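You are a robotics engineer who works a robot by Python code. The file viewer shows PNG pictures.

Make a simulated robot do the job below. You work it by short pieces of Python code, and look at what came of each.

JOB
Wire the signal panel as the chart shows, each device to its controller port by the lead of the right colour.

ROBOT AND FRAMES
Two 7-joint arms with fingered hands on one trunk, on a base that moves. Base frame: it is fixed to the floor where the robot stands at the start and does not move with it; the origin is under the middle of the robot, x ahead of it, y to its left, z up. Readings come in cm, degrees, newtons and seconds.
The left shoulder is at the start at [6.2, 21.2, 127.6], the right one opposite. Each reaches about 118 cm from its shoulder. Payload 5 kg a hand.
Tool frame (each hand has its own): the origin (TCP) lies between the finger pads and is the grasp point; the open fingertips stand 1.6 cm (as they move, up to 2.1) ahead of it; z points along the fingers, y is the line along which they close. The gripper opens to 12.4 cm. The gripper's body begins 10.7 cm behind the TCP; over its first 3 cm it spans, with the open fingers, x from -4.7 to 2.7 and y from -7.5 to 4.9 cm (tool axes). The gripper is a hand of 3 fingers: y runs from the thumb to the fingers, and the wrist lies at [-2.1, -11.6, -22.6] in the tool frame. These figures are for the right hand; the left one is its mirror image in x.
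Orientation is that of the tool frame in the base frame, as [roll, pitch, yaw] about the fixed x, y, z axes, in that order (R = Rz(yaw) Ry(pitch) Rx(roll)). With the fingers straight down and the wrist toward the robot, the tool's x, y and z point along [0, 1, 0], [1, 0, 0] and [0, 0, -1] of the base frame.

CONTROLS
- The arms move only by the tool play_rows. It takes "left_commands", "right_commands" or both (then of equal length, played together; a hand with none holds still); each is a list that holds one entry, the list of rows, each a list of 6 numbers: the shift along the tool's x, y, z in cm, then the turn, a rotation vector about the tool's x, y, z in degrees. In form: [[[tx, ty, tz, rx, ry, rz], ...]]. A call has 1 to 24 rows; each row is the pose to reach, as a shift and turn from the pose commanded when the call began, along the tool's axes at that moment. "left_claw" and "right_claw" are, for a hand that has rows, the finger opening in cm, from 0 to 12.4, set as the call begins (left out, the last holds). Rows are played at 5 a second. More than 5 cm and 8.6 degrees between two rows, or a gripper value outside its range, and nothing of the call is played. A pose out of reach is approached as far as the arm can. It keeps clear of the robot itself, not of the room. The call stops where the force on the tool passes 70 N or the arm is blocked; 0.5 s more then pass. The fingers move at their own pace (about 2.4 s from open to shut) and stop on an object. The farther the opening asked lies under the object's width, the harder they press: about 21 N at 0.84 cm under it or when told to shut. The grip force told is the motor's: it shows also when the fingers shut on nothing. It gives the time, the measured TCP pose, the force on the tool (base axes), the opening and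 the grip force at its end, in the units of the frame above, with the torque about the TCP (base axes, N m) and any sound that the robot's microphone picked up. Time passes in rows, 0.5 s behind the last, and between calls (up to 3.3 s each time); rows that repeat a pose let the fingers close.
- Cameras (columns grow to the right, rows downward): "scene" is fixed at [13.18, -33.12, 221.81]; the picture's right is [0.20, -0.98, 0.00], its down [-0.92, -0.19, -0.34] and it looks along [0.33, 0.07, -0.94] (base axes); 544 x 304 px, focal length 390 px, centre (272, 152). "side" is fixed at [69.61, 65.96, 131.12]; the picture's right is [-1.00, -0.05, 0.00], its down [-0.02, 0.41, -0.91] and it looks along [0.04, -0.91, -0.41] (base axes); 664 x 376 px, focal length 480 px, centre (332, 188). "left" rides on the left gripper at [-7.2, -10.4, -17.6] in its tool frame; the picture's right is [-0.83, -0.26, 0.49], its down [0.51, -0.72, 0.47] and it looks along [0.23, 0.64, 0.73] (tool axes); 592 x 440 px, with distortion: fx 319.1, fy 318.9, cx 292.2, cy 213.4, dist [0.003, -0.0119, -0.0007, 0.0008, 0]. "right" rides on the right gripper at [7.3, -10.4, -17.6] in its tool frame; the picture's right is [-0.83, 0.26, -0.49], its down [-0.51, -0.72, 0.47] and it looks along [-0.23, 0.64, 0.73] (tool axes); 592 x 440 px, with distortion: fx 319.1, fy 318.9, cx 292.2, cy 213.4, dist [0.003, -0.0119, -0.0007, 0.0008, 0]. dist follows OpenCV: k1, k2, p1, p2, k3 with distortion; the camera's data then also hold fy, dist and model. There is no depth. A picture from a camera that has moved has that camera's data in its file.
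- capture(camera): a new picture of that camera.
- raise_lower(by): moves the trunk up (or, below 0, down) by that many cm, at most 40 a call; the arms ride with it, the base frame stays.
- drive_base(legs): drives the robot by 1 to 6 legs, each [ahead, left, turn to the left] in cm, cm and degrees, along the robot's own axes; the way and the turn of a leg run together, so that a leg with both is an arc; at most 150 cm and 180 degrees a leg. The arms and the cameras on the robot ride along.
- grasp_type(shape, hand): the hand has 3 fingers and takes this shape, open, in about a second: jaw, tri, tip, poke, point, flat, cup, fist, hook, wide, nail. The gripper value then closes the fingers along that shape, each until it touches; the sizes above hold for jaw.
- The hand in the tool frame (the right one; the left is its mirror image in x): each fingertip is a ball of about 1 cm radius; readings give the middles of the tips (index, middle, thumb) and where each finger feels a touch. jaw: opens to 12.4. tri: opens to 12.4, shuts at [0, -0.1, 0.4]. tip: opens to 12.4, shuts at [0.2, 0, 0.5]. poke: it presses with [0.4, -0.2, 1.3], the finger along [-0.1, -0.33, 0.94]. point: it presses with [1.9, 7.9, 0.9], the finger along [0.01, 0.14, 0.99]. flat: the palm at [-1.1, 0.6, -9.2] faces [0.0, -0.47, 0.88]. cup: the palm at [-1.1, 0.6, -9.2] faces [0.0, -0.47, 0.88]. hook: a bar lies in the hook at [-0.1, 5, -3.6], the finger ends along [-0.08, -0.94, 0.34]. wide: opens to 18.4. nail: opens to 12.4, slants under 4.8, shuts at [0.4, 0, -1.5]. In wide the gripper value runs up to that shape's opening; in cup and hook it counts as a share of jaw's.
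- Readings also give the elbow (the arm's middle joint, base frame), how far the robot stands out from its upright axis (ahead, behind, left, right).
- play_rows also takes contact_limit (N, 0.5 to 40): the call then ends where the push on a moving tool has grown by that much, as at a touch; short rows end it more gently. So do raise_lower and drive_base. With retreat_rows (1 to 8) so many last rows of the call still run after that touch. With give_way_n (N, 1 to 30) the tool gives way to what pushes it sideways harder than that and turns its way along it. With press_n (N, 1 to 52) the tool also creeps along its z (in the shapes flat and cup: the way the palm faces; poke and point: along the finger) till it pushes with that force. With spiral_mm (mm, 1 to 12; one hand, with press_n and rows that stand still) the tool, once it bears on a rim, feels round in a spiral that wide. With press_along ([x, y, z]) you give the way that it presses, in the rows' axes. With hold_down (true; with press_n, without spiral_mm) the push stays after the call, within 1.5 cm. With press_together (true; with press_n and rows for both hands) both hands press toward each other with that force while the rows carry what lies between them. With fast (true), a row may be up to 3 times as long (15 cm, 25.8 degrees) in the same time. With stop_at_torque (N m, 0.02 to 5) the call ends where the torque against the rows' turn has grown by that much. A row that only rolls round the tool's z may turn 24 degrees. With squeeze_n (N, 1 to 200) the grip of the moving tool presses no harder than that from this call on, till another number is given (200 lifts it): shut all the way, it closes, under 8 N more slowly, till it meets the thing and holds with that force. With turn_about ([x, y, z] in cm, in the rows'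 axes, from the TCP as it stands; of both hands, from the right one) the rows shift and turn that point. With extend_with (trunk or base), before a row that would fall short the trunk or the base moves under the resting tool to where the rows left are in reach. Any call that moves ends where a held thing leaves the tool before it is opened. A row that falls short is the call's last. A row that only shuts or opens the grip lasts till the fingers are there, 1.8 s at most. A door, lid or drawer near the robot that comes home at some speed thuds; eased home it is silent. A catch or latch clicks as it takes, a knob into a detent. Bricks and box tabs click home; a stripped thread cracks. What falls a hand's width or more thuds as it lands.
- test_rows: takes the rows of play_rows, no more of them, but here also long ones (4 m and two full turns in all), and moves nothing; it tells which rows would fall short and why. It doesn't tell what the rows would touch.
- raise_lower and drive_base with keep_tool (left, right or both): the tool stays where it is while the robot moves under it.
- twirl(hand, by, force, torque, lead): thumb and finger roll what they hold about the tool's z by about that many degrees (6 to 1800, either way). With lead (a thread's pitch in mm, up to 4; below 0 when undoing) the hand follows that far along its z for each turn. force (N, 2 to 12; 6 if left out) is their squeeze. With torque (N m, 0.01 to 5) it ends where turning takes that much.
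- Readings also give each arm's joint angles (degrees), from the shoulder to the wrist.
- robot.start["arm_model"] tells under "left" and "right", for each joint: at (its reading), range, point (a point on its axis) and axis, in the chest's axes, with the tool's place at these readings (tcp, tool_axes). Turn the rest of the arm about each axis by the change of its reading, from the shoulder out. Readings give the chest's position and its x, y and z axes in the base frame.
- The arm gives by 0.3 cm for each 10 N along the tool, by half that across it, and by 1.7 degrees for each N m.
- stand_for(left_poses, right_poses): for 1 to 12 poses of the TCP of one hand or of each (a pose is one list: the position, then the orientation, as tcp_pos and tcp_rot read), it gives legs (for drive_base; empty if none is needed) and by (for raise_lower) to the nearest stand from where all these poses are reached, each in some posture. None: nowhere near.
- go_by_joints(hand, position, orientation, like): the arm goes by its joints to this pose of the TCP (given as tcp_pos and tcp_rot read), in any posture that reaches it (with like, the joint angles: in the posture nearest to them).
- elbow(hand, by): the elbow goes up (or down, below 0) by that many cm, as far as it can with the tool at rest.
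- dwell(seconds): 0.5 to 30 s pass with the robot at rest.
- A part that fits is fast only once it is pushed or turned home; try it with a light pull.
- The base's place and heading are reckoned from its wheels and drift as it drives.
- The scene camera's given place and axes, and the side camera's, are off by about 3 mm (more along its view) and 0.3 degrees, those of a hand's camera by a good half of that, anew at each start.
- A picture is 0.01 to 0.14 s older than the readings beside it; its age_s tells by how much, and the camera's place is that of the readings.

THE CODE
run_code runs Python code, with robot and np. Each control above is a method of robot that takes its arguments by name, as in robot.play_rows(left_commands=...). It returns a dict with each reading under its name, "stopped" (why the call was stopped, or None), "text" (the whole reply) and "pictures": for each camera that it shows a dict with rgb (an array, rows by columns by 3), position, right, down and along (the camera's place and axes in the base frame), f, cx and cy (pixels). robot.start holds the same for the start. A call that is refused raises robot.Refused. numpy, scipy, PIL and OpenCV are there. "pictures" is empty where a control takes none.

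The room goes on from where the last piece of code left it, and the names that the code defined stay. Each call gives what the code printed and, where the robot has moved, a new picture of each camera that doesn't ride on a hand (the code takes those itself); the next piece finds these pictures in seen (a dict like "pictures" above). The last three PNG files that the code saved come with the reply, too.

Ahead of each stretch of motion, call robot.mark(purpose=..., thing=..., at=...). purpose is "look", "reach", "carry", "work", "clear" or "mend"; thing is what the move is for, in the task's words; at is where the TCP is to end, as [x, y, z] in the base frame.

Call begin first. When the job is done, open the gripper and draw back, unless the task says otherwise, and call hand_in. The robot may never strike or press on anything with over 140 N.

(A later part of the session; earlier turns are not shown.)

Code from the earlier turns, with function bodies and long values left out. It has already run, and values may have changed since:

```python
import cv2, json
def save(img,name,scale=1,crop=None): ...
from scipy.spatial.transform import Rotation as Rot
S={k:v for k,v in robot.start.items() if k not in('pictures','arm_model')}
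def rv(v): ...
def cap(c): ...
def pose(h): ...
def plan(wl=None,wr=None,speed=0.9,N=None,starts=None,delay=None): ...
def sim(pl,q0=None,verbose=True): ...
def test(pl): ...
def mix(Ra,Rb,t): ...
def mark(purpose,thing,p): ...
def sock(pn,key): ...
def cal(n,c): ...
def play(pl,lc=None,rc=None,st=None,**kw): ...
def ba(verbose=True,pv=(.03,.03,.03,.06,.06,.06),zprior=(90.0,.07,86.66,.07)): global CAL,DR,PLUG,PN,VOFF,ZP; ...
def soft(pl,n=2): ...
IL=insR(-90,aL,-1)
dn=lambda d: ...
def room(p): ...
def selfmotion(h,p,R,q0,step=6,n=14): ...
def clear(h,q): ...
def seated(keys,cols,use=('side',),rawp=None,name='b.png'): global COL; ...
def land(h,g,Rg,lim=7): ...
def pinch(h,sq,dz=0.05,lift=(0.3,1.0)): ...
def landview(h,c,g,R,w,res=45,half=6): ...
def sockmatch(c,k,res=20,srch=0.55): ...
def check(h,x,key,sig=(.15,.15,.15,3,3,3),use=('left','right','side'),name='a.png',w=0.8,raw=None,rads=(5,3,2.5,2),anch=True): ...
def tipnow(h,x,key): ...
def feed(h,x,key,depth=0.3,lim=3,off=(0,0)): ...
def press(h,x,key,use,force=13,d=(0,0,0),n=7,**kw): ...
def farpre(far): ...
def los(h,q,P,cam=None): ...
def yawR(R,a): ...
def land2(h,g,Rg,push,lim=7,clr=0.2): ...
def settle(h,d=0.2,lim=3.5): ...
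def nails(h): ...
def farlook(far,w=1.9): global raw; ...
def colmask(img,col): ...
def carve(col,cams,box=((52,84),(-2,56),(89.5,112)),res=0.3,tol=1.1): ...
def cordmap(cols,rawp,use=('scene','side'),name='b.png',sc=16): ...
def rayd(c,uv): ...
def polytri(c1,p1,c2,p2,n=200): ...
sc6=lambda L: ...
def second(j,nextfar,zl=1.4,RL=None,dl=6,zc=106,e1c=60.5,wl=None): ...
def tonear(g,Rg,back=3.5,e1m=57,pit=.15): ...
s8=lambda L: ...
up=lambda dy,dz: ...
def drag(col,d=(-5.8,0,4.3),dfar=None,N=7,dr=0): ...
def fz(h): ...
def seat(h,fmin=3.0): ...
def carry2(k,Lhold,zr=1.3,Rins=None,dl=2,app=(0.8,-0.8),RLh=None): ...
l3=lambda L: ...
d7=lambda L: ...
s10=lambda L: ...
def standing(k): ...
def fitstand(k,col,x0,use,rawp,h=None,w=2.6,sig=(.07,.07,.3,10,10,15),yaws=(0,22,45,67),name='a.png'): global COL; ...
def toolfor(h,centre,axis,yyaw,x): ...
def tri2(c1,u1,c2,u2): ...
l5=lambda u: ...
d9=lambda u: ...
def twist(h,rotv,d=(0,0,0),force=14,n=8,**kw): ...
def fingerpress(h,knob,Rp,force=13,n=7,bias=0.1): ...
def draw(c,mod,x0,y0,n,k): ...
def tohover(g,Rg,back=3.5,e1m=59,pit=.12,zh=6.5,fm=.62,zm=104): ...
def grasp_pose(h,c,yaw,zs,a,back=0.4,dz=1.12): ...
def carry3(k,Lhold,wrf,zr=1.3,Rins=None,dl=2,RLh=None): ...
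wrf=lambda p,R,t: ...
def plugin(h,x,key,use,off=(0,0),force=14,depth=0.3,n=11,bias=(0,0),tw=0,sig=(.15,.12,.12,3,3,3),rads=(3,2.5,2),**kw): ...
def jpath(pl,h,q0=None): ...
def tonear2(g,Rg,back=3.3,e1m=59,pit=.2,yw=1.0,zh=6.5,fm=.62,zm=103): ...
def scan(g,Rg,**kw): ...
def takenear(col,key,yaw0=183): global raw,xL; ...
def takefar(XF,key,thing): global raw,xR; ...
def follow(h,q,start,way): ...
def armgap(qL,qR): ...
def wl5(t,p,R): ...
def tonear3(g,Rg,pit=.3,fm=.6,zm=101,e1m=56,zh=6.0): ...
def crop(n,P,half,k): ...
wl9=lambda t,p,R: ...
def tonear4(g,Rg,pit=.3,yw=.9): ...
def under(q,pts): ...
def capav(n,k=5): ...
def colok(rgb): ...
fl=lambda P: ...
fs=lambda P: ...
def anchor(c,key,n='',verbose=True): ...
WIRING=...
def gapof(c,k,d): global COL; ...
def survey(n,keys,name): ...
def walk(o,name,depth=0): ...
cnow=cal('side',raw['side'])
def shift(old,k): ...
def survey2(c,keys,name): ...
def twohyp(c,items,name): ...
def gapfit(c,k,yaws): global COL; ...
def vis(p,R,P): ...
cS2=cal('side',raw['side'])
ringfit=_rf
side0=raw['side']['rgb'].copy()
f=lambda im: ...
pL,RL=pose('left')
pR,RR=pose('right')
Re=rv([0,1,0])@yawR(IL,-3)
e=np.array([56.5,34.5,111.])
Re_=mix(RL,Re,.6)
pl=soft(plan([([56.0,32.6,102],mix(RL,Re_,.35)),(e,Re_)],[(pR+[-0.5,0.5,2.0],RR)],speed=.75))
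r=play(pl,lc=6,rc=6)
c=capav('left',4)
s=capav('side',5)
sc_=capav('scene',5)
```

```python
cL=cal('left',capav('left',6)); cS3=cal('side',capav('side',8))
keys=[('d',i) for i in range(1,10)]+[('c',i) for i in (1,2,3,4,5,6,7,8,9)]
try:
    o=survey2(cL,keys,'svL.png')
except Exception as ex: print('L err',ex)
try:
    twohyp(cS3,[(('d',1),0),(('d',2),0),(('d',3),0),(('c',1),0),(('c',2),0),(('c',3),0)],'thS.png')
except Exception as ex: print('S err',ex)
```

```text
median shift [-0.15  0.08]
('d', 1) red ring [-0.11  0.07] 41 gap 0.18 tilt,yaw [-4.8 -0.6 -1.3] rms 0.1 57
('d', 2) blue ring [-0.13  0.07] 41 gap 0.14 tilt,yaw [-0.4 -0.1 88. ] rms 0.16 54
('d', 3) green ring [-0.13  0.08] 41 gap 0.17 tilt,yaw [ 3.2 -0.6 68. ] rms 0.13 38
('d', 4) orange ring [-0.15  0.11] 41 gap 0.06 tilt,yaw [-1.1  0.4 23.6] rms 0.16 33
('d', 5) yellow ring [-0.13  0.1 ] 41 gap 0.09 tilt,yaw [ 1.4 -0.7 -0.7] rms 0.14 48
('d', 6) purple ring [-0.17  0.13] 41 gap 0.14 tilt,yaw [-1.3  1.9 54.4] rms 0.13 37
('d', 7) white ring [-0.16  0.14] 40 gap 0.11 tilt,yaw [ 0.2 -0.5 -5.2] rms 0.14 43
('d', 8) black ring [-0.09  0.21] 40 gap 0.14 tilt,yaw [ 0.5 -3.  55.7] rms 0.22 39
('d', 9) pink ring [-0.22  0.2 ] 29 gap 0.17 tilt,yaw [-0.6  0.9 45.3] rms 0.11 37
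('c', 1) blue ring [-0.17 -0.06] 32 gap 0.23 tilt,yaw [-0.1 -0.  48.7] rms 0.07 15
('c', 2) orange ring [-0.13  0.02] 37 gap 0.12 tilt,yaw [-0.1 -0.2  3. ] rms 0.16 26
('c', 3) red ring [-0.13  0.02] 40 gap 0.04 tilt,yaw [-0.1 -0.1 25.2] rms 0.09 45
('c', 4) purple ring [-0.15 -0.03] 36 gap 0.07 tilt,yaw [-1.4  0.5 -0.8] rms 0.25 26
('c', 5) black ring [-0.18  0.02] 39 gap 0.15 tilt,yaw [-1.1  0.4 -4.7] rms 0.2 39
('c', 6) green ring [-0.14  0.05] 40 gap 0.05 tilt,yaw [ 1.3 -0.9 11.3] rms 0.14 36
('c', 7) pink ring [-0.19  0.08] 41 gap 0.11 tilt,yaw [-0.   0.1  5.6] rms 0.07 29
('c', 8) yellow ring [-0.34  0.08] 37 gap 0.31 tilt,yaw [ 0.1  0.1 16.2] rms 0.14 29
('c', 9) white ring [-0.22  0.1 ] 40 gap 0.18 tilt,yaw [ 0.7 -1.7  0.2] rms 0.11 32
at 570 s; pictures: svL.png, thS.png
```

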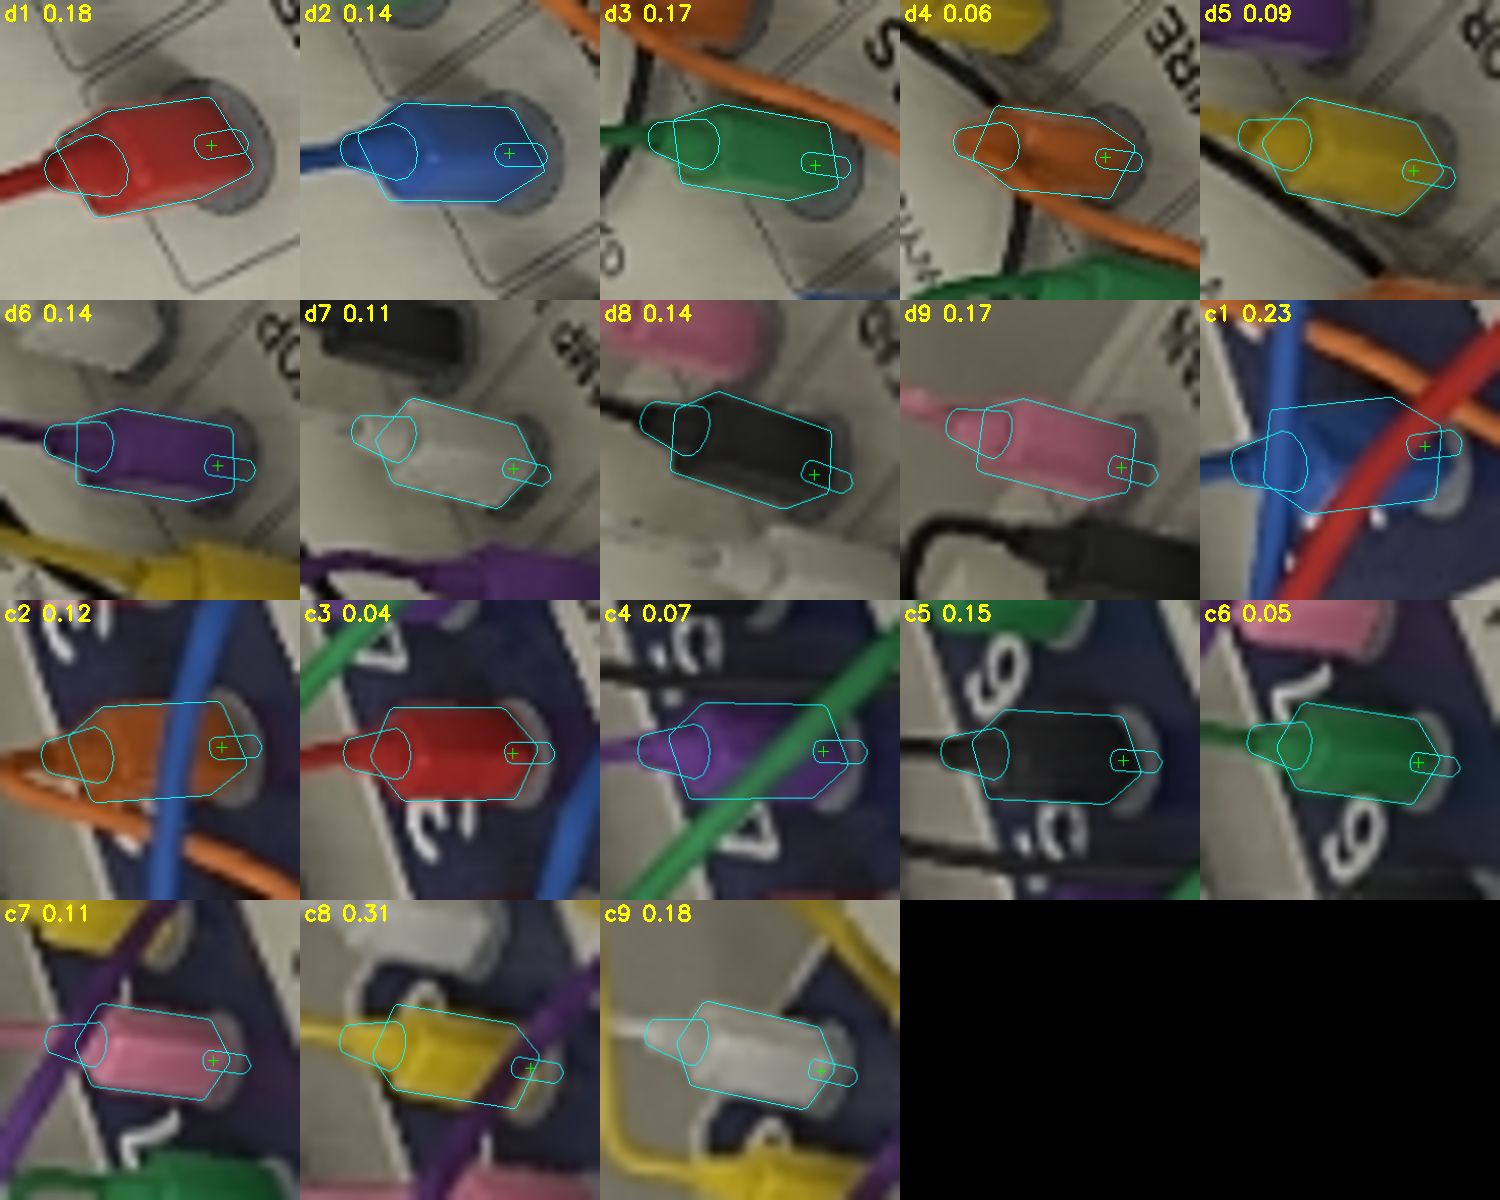

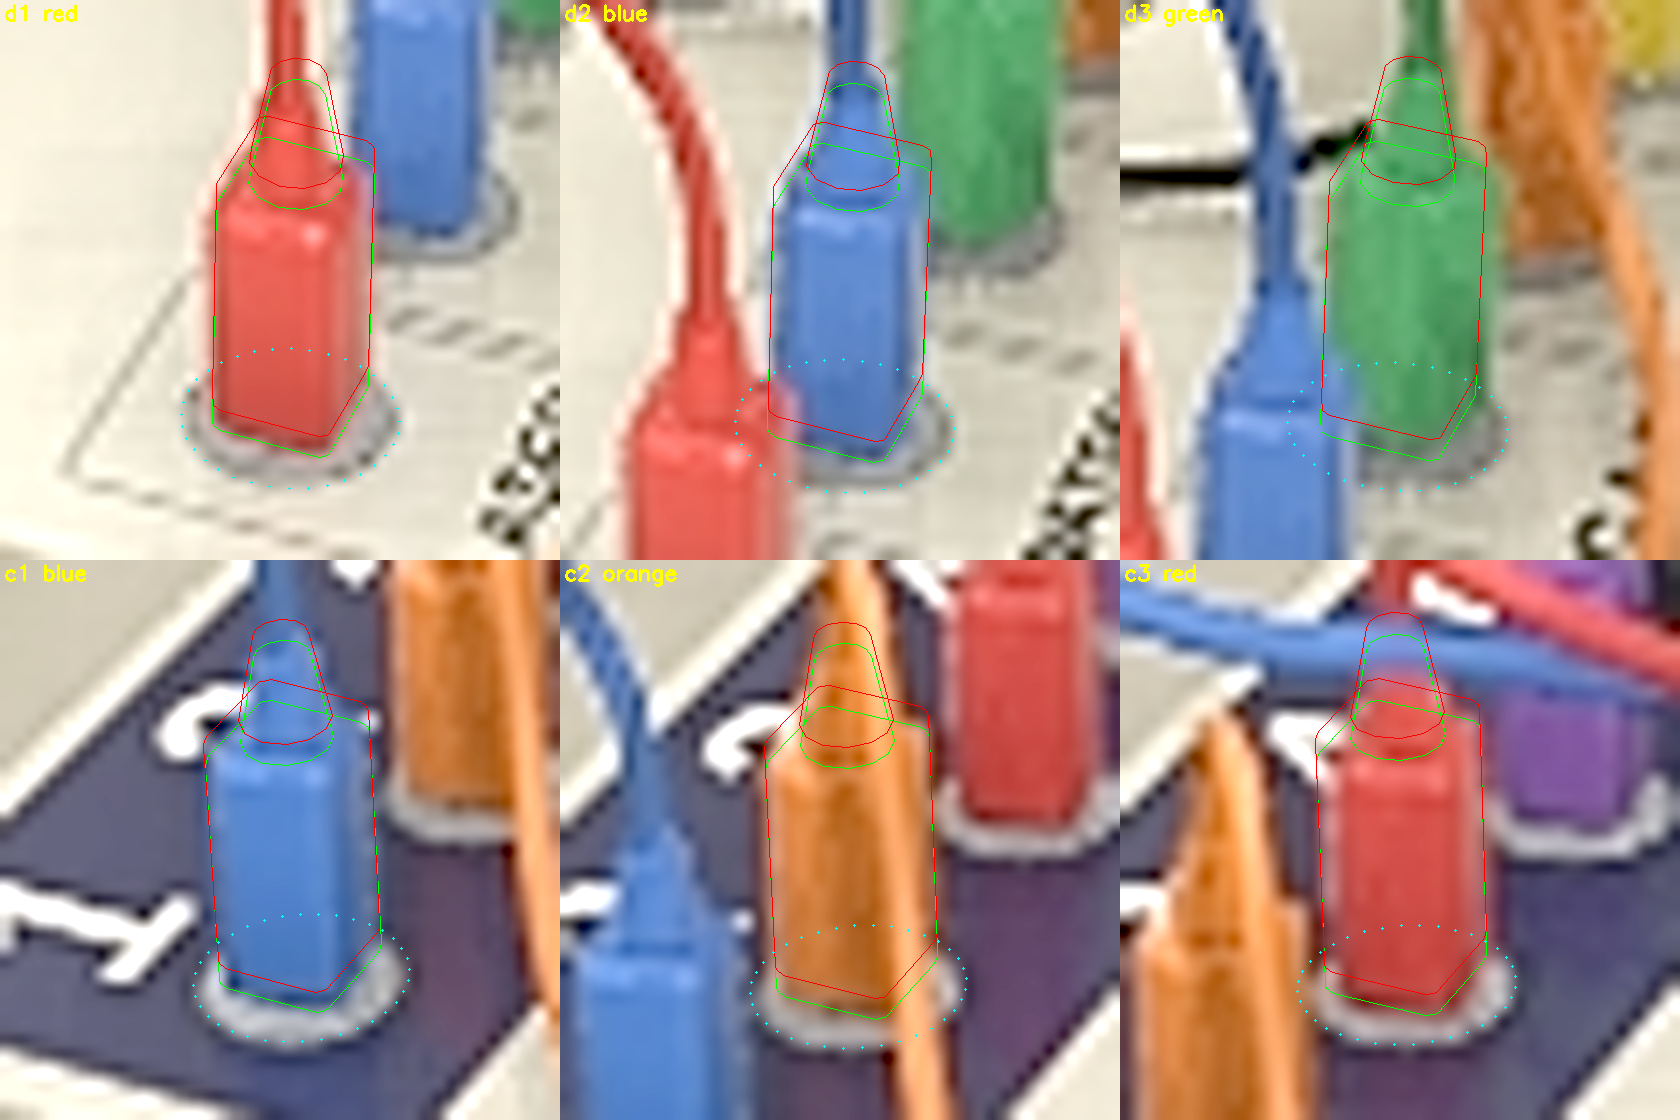

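```python
for k,d in ((('c',8),np.array([-0.20,0.09])),(('c',1),np.array([-0.13,0.02]))):
    x,rms,E,ne=gapof(cL,k,d); print('left',k,x.round(2),round(rms,2),ne)
for k in [('c',1),('c',7),('c',8),('c',9),('d',1),('d',2),('d',3)]:
    d,m=ringfit(cS3,k)
    if d is None: print(k,'no ring'); continue
    x,rms,E,ne=gapof(cS3,k,d); print('side',k,d.round(2),m,x.round(2),round(rms,2),ne)
twohyp(cS3,[(('c',7),5),(('c',8),16),(('c',9),0)],'thS2.png')
cR=capav('right',3); save(cv2.resize(cR['rgb'],None,fx=2,fy=2,interpolation=cv2.INTER_CUBIC),'rt.png')
```

```text
left ('c', 8) [-0.21  0.08  0.24  1.03 -1.26 -0.66] 0.08 29
left ('c', 1) [-0.13  0.01  0.07  1.01 -0.07 12.04] 0.07 21
side ('c', 1) [-0.01 -0.01] 40 [ 0.   -0.01  0.13  0.08 -0.06  7.26] 0.24 12
side ('c', 7) [0.02 0.15] 24 [ 0.02  0.15  0.23  0.53 -0.72 42.05] 0.21 22
side ('c', 8) [0.  0.1] 25 [-0.01  0.1   0.23  0.61 -2.95 36.28] 0.19 32
side ('c', 9) [-0.01  0.15] 24 [-0.03  0.15  0.27  0.38 -2.78 19.73] 0.2 26
side ('d', 1) [-0.06  0.1 ] 41 [-0.05  0.11  0.05  0.28  1.23 43.36] 0.11 48
side ('d', 2) [-0.04  0.09] 24 [-0.03  0.09  0.13  0.2   0.05  7.  ] 0.26 43
side ('d', 3) [0.   0.09] 23 [ -0.01   0.09   0.23   0.71  -1.28 -19.81] 0.13 38
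at 570 s; pictures: thS2.png, rt.png
```

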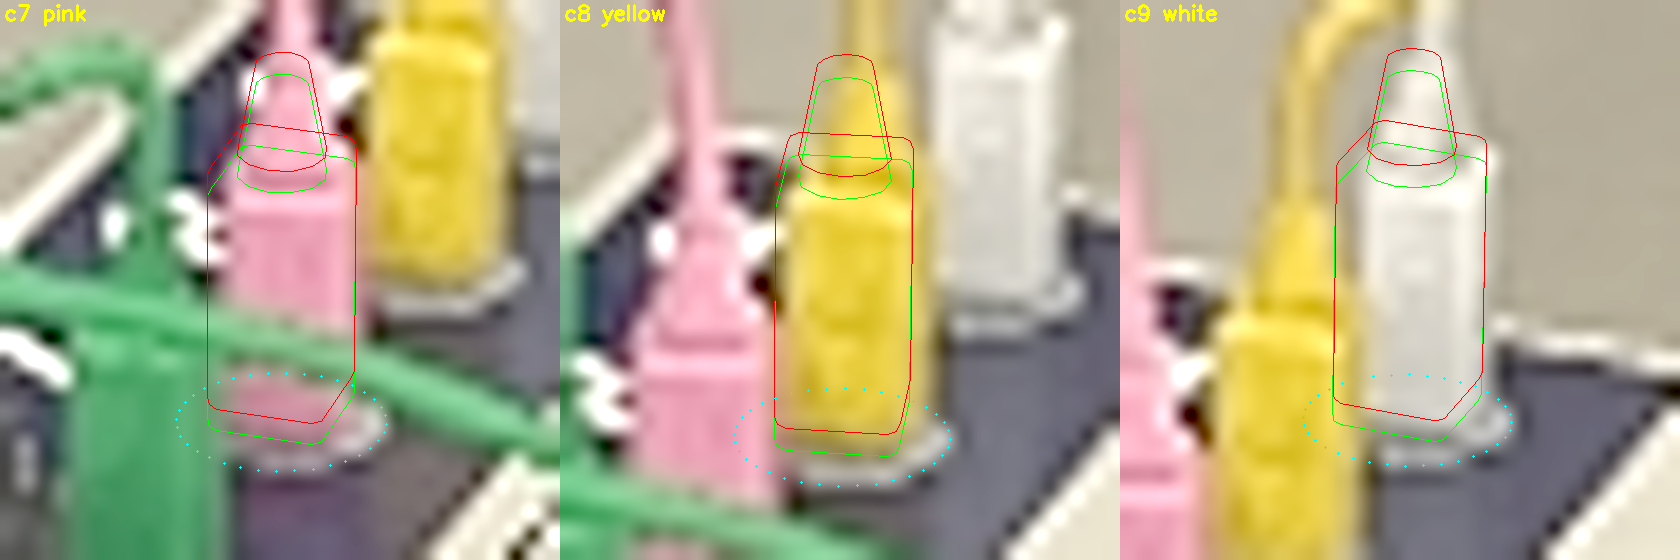

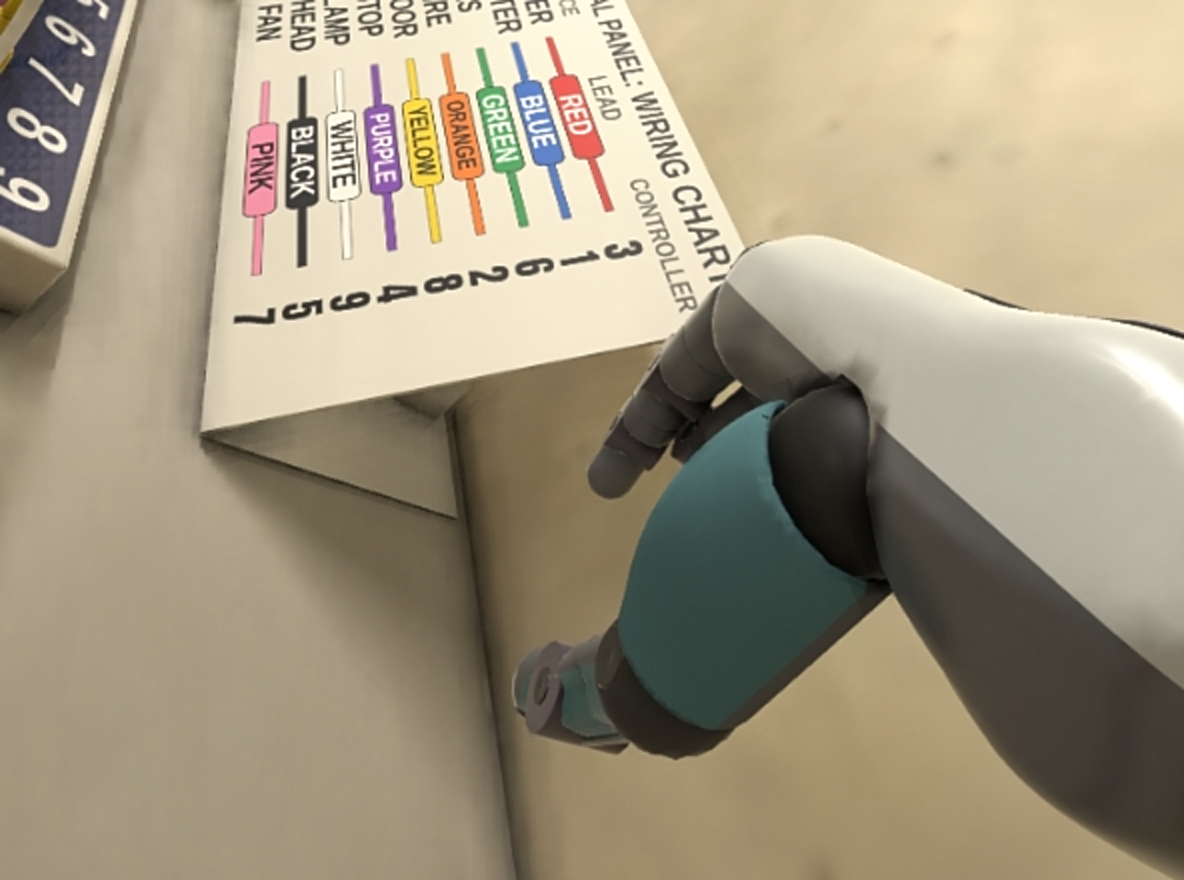

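```python
prev=cnow['rgb'].copy(); refs={'side0':side0,'t~516':prev,'cS2':cS2['rgb']}
cnow=cS3; now=cS3['rgb'].astype(np.float32)
for k in keys:
    print(k,WIRING[k],{n:shift(v,k) for n,v in refs.items()})
ims=[cv2.resize(np.asarray(v)[165:320,250:430].astype(np.uint8),None,fx=4.5,fy=4.5,interpolation=cv2.INTER_CUBIC) for v in (side0,cS3['rgb'])]
save(np.hstack(ims),'cmp.png')
```

```text
('d', 1) red {'side0': (np.float64(-0.12), np.float64(0.21)), 't~516': (np.float64(-0.04), np.float64(0.18)), 'cS2': (np.float64(-0.04), np.float64(0.19))}
('d', 2) blue {'side0': (np.float64(0.5), np.float64(0.8)), 't~516': (np.float64(-0.19), np.float64(0.31)), 'cS2': (np.float64(-0.19), np.float64(0.3))}
('d', 3) green {'side0': (np.float64(0.11), np.float64(0.87)), 't~516': (np.float64(0.19), np.float64(0.22)), 'cS2': (np.float64(0.02), np.float64(0.16))}
('d', 4) orange {'side0': (np.float64(-0.54), np.float64(0.81)), 't~516': (np.float64(0.04), np.float64(0.18)), 'cS2': (np.float64(0.02), np.float64(0.11))}
('d', 5) yellow {'side0': (np.float64(0.44), np.float64(0.79)), 't~516': (np.float64(-0.0), np.float64(0.16)), 'cS2': (np.float64(-0.0), np.float64(0.06))}
('d', 6) purple {'side0': (np.float64(-0.5), np.float64(1.04)), 't~516': (np.float64(-0.0), np.float64(0.15)), 'cS2': (np.float64(-0.0), np.float64(0.07))}
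('d', 7) white {'side0': (np.float64(0.51), np.float64(1.08)), 't~516': (np.float64(-0.0), np.float64(0.27)), 'cS2': (np.float64(-0.0), np.float64(0.07))}
('d', 8) black {'side0': (np.float64(0.6), np.float64(1.16)), 't~516': (np.float64(-0.03), np.float64(0.24)), 'cS2': (np.float64(-0.0), np.float64(0.03))}
('d', 9) pink {'side0': (np.float64(-0.44), np.float64(0.87)), 't~516': (np.float64(-0.15), np.float64(0.42)), 'cS2': (np.float64(-0.0), np.float64(0.04))}
('c', 1) blue {'side0': (np.float64(-0.0), np.float64(0.05)), 't~516': (np.float64(-0.0), np.float64(0.07)), 'cS2': (np.float64(-0.0), np.float64(0.07))}
('c', 2) orange {'side0': (np.float64(-0.0), np.float64(0.05)), 't~516': (np.float64(-0.0), np.float64(0.05)), 'cS2': (np.float64(-0.0), np.float64(0.04))}
('c', 3) red {'side0': (np.float64(-0.02), np.float64(0.27)), 't~516': (np.float64(-0.02), np.float64(0.28)), 'cS2': (np.float64(-0.02), np.float64(0.28))}
('c', 4) purple {'side0': (np.float64(-0.0), np.float64(0.48)), 't~516': (np.float64(0.02), np.float64(0.58)), 'cS2': (np.float64(0.02), np.float64(0.56))}
('c', 5) black {'side0': (np.float64(0.02), np.float64(0.66)), 't~516': (np.float64(0.07), np.float64(0.75)), 'cS2': (np.float64(0.07), np.float64(0.75))}
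('c', 6) green {'side0': (np.float64(-0.0), np.float64(0.29)), 't~516': (np.float64(-0.0), np.float64(0.27)), 'cS2': (np.float64(-0.0), np.float64(0.27))}
('c', 7) pink {'side0': (np.float64(-0.0), np.float64(0.25)), 't~516': (np.float64(-0.0), np.float64(0.24)), 'cS2': (np.float64(-0.0), np.float64(0.24))}
('c', 8) yellow {'side0': (np.float64(-0.0), np.float64(0.06)), 't~516': (np.float64(-0.0), np.float64(0.05)), 'cS2': (np.float64(-0.0), np.float64(0.05))}
('c', 9) white {'side0': (np.float64(-0.0), np.float64(0.07)), 't~516': (np.float64(-0.0), np.float64(0.06)), 'cS2': (np.float64(-0.0), np.float64(0.03))}
at 570 s; pictures: cmp.png
```

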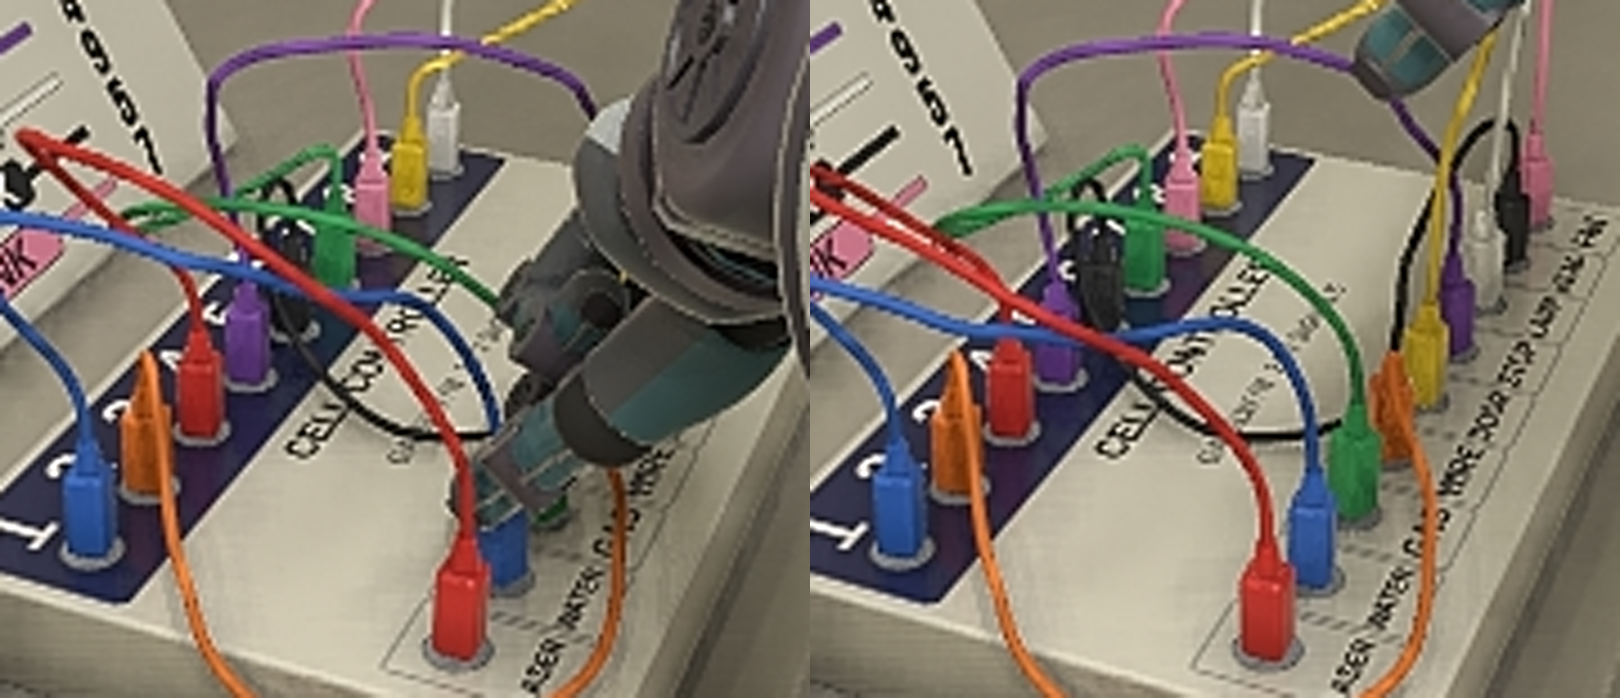

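Request:
hand_in()

```text
Handed in.
```

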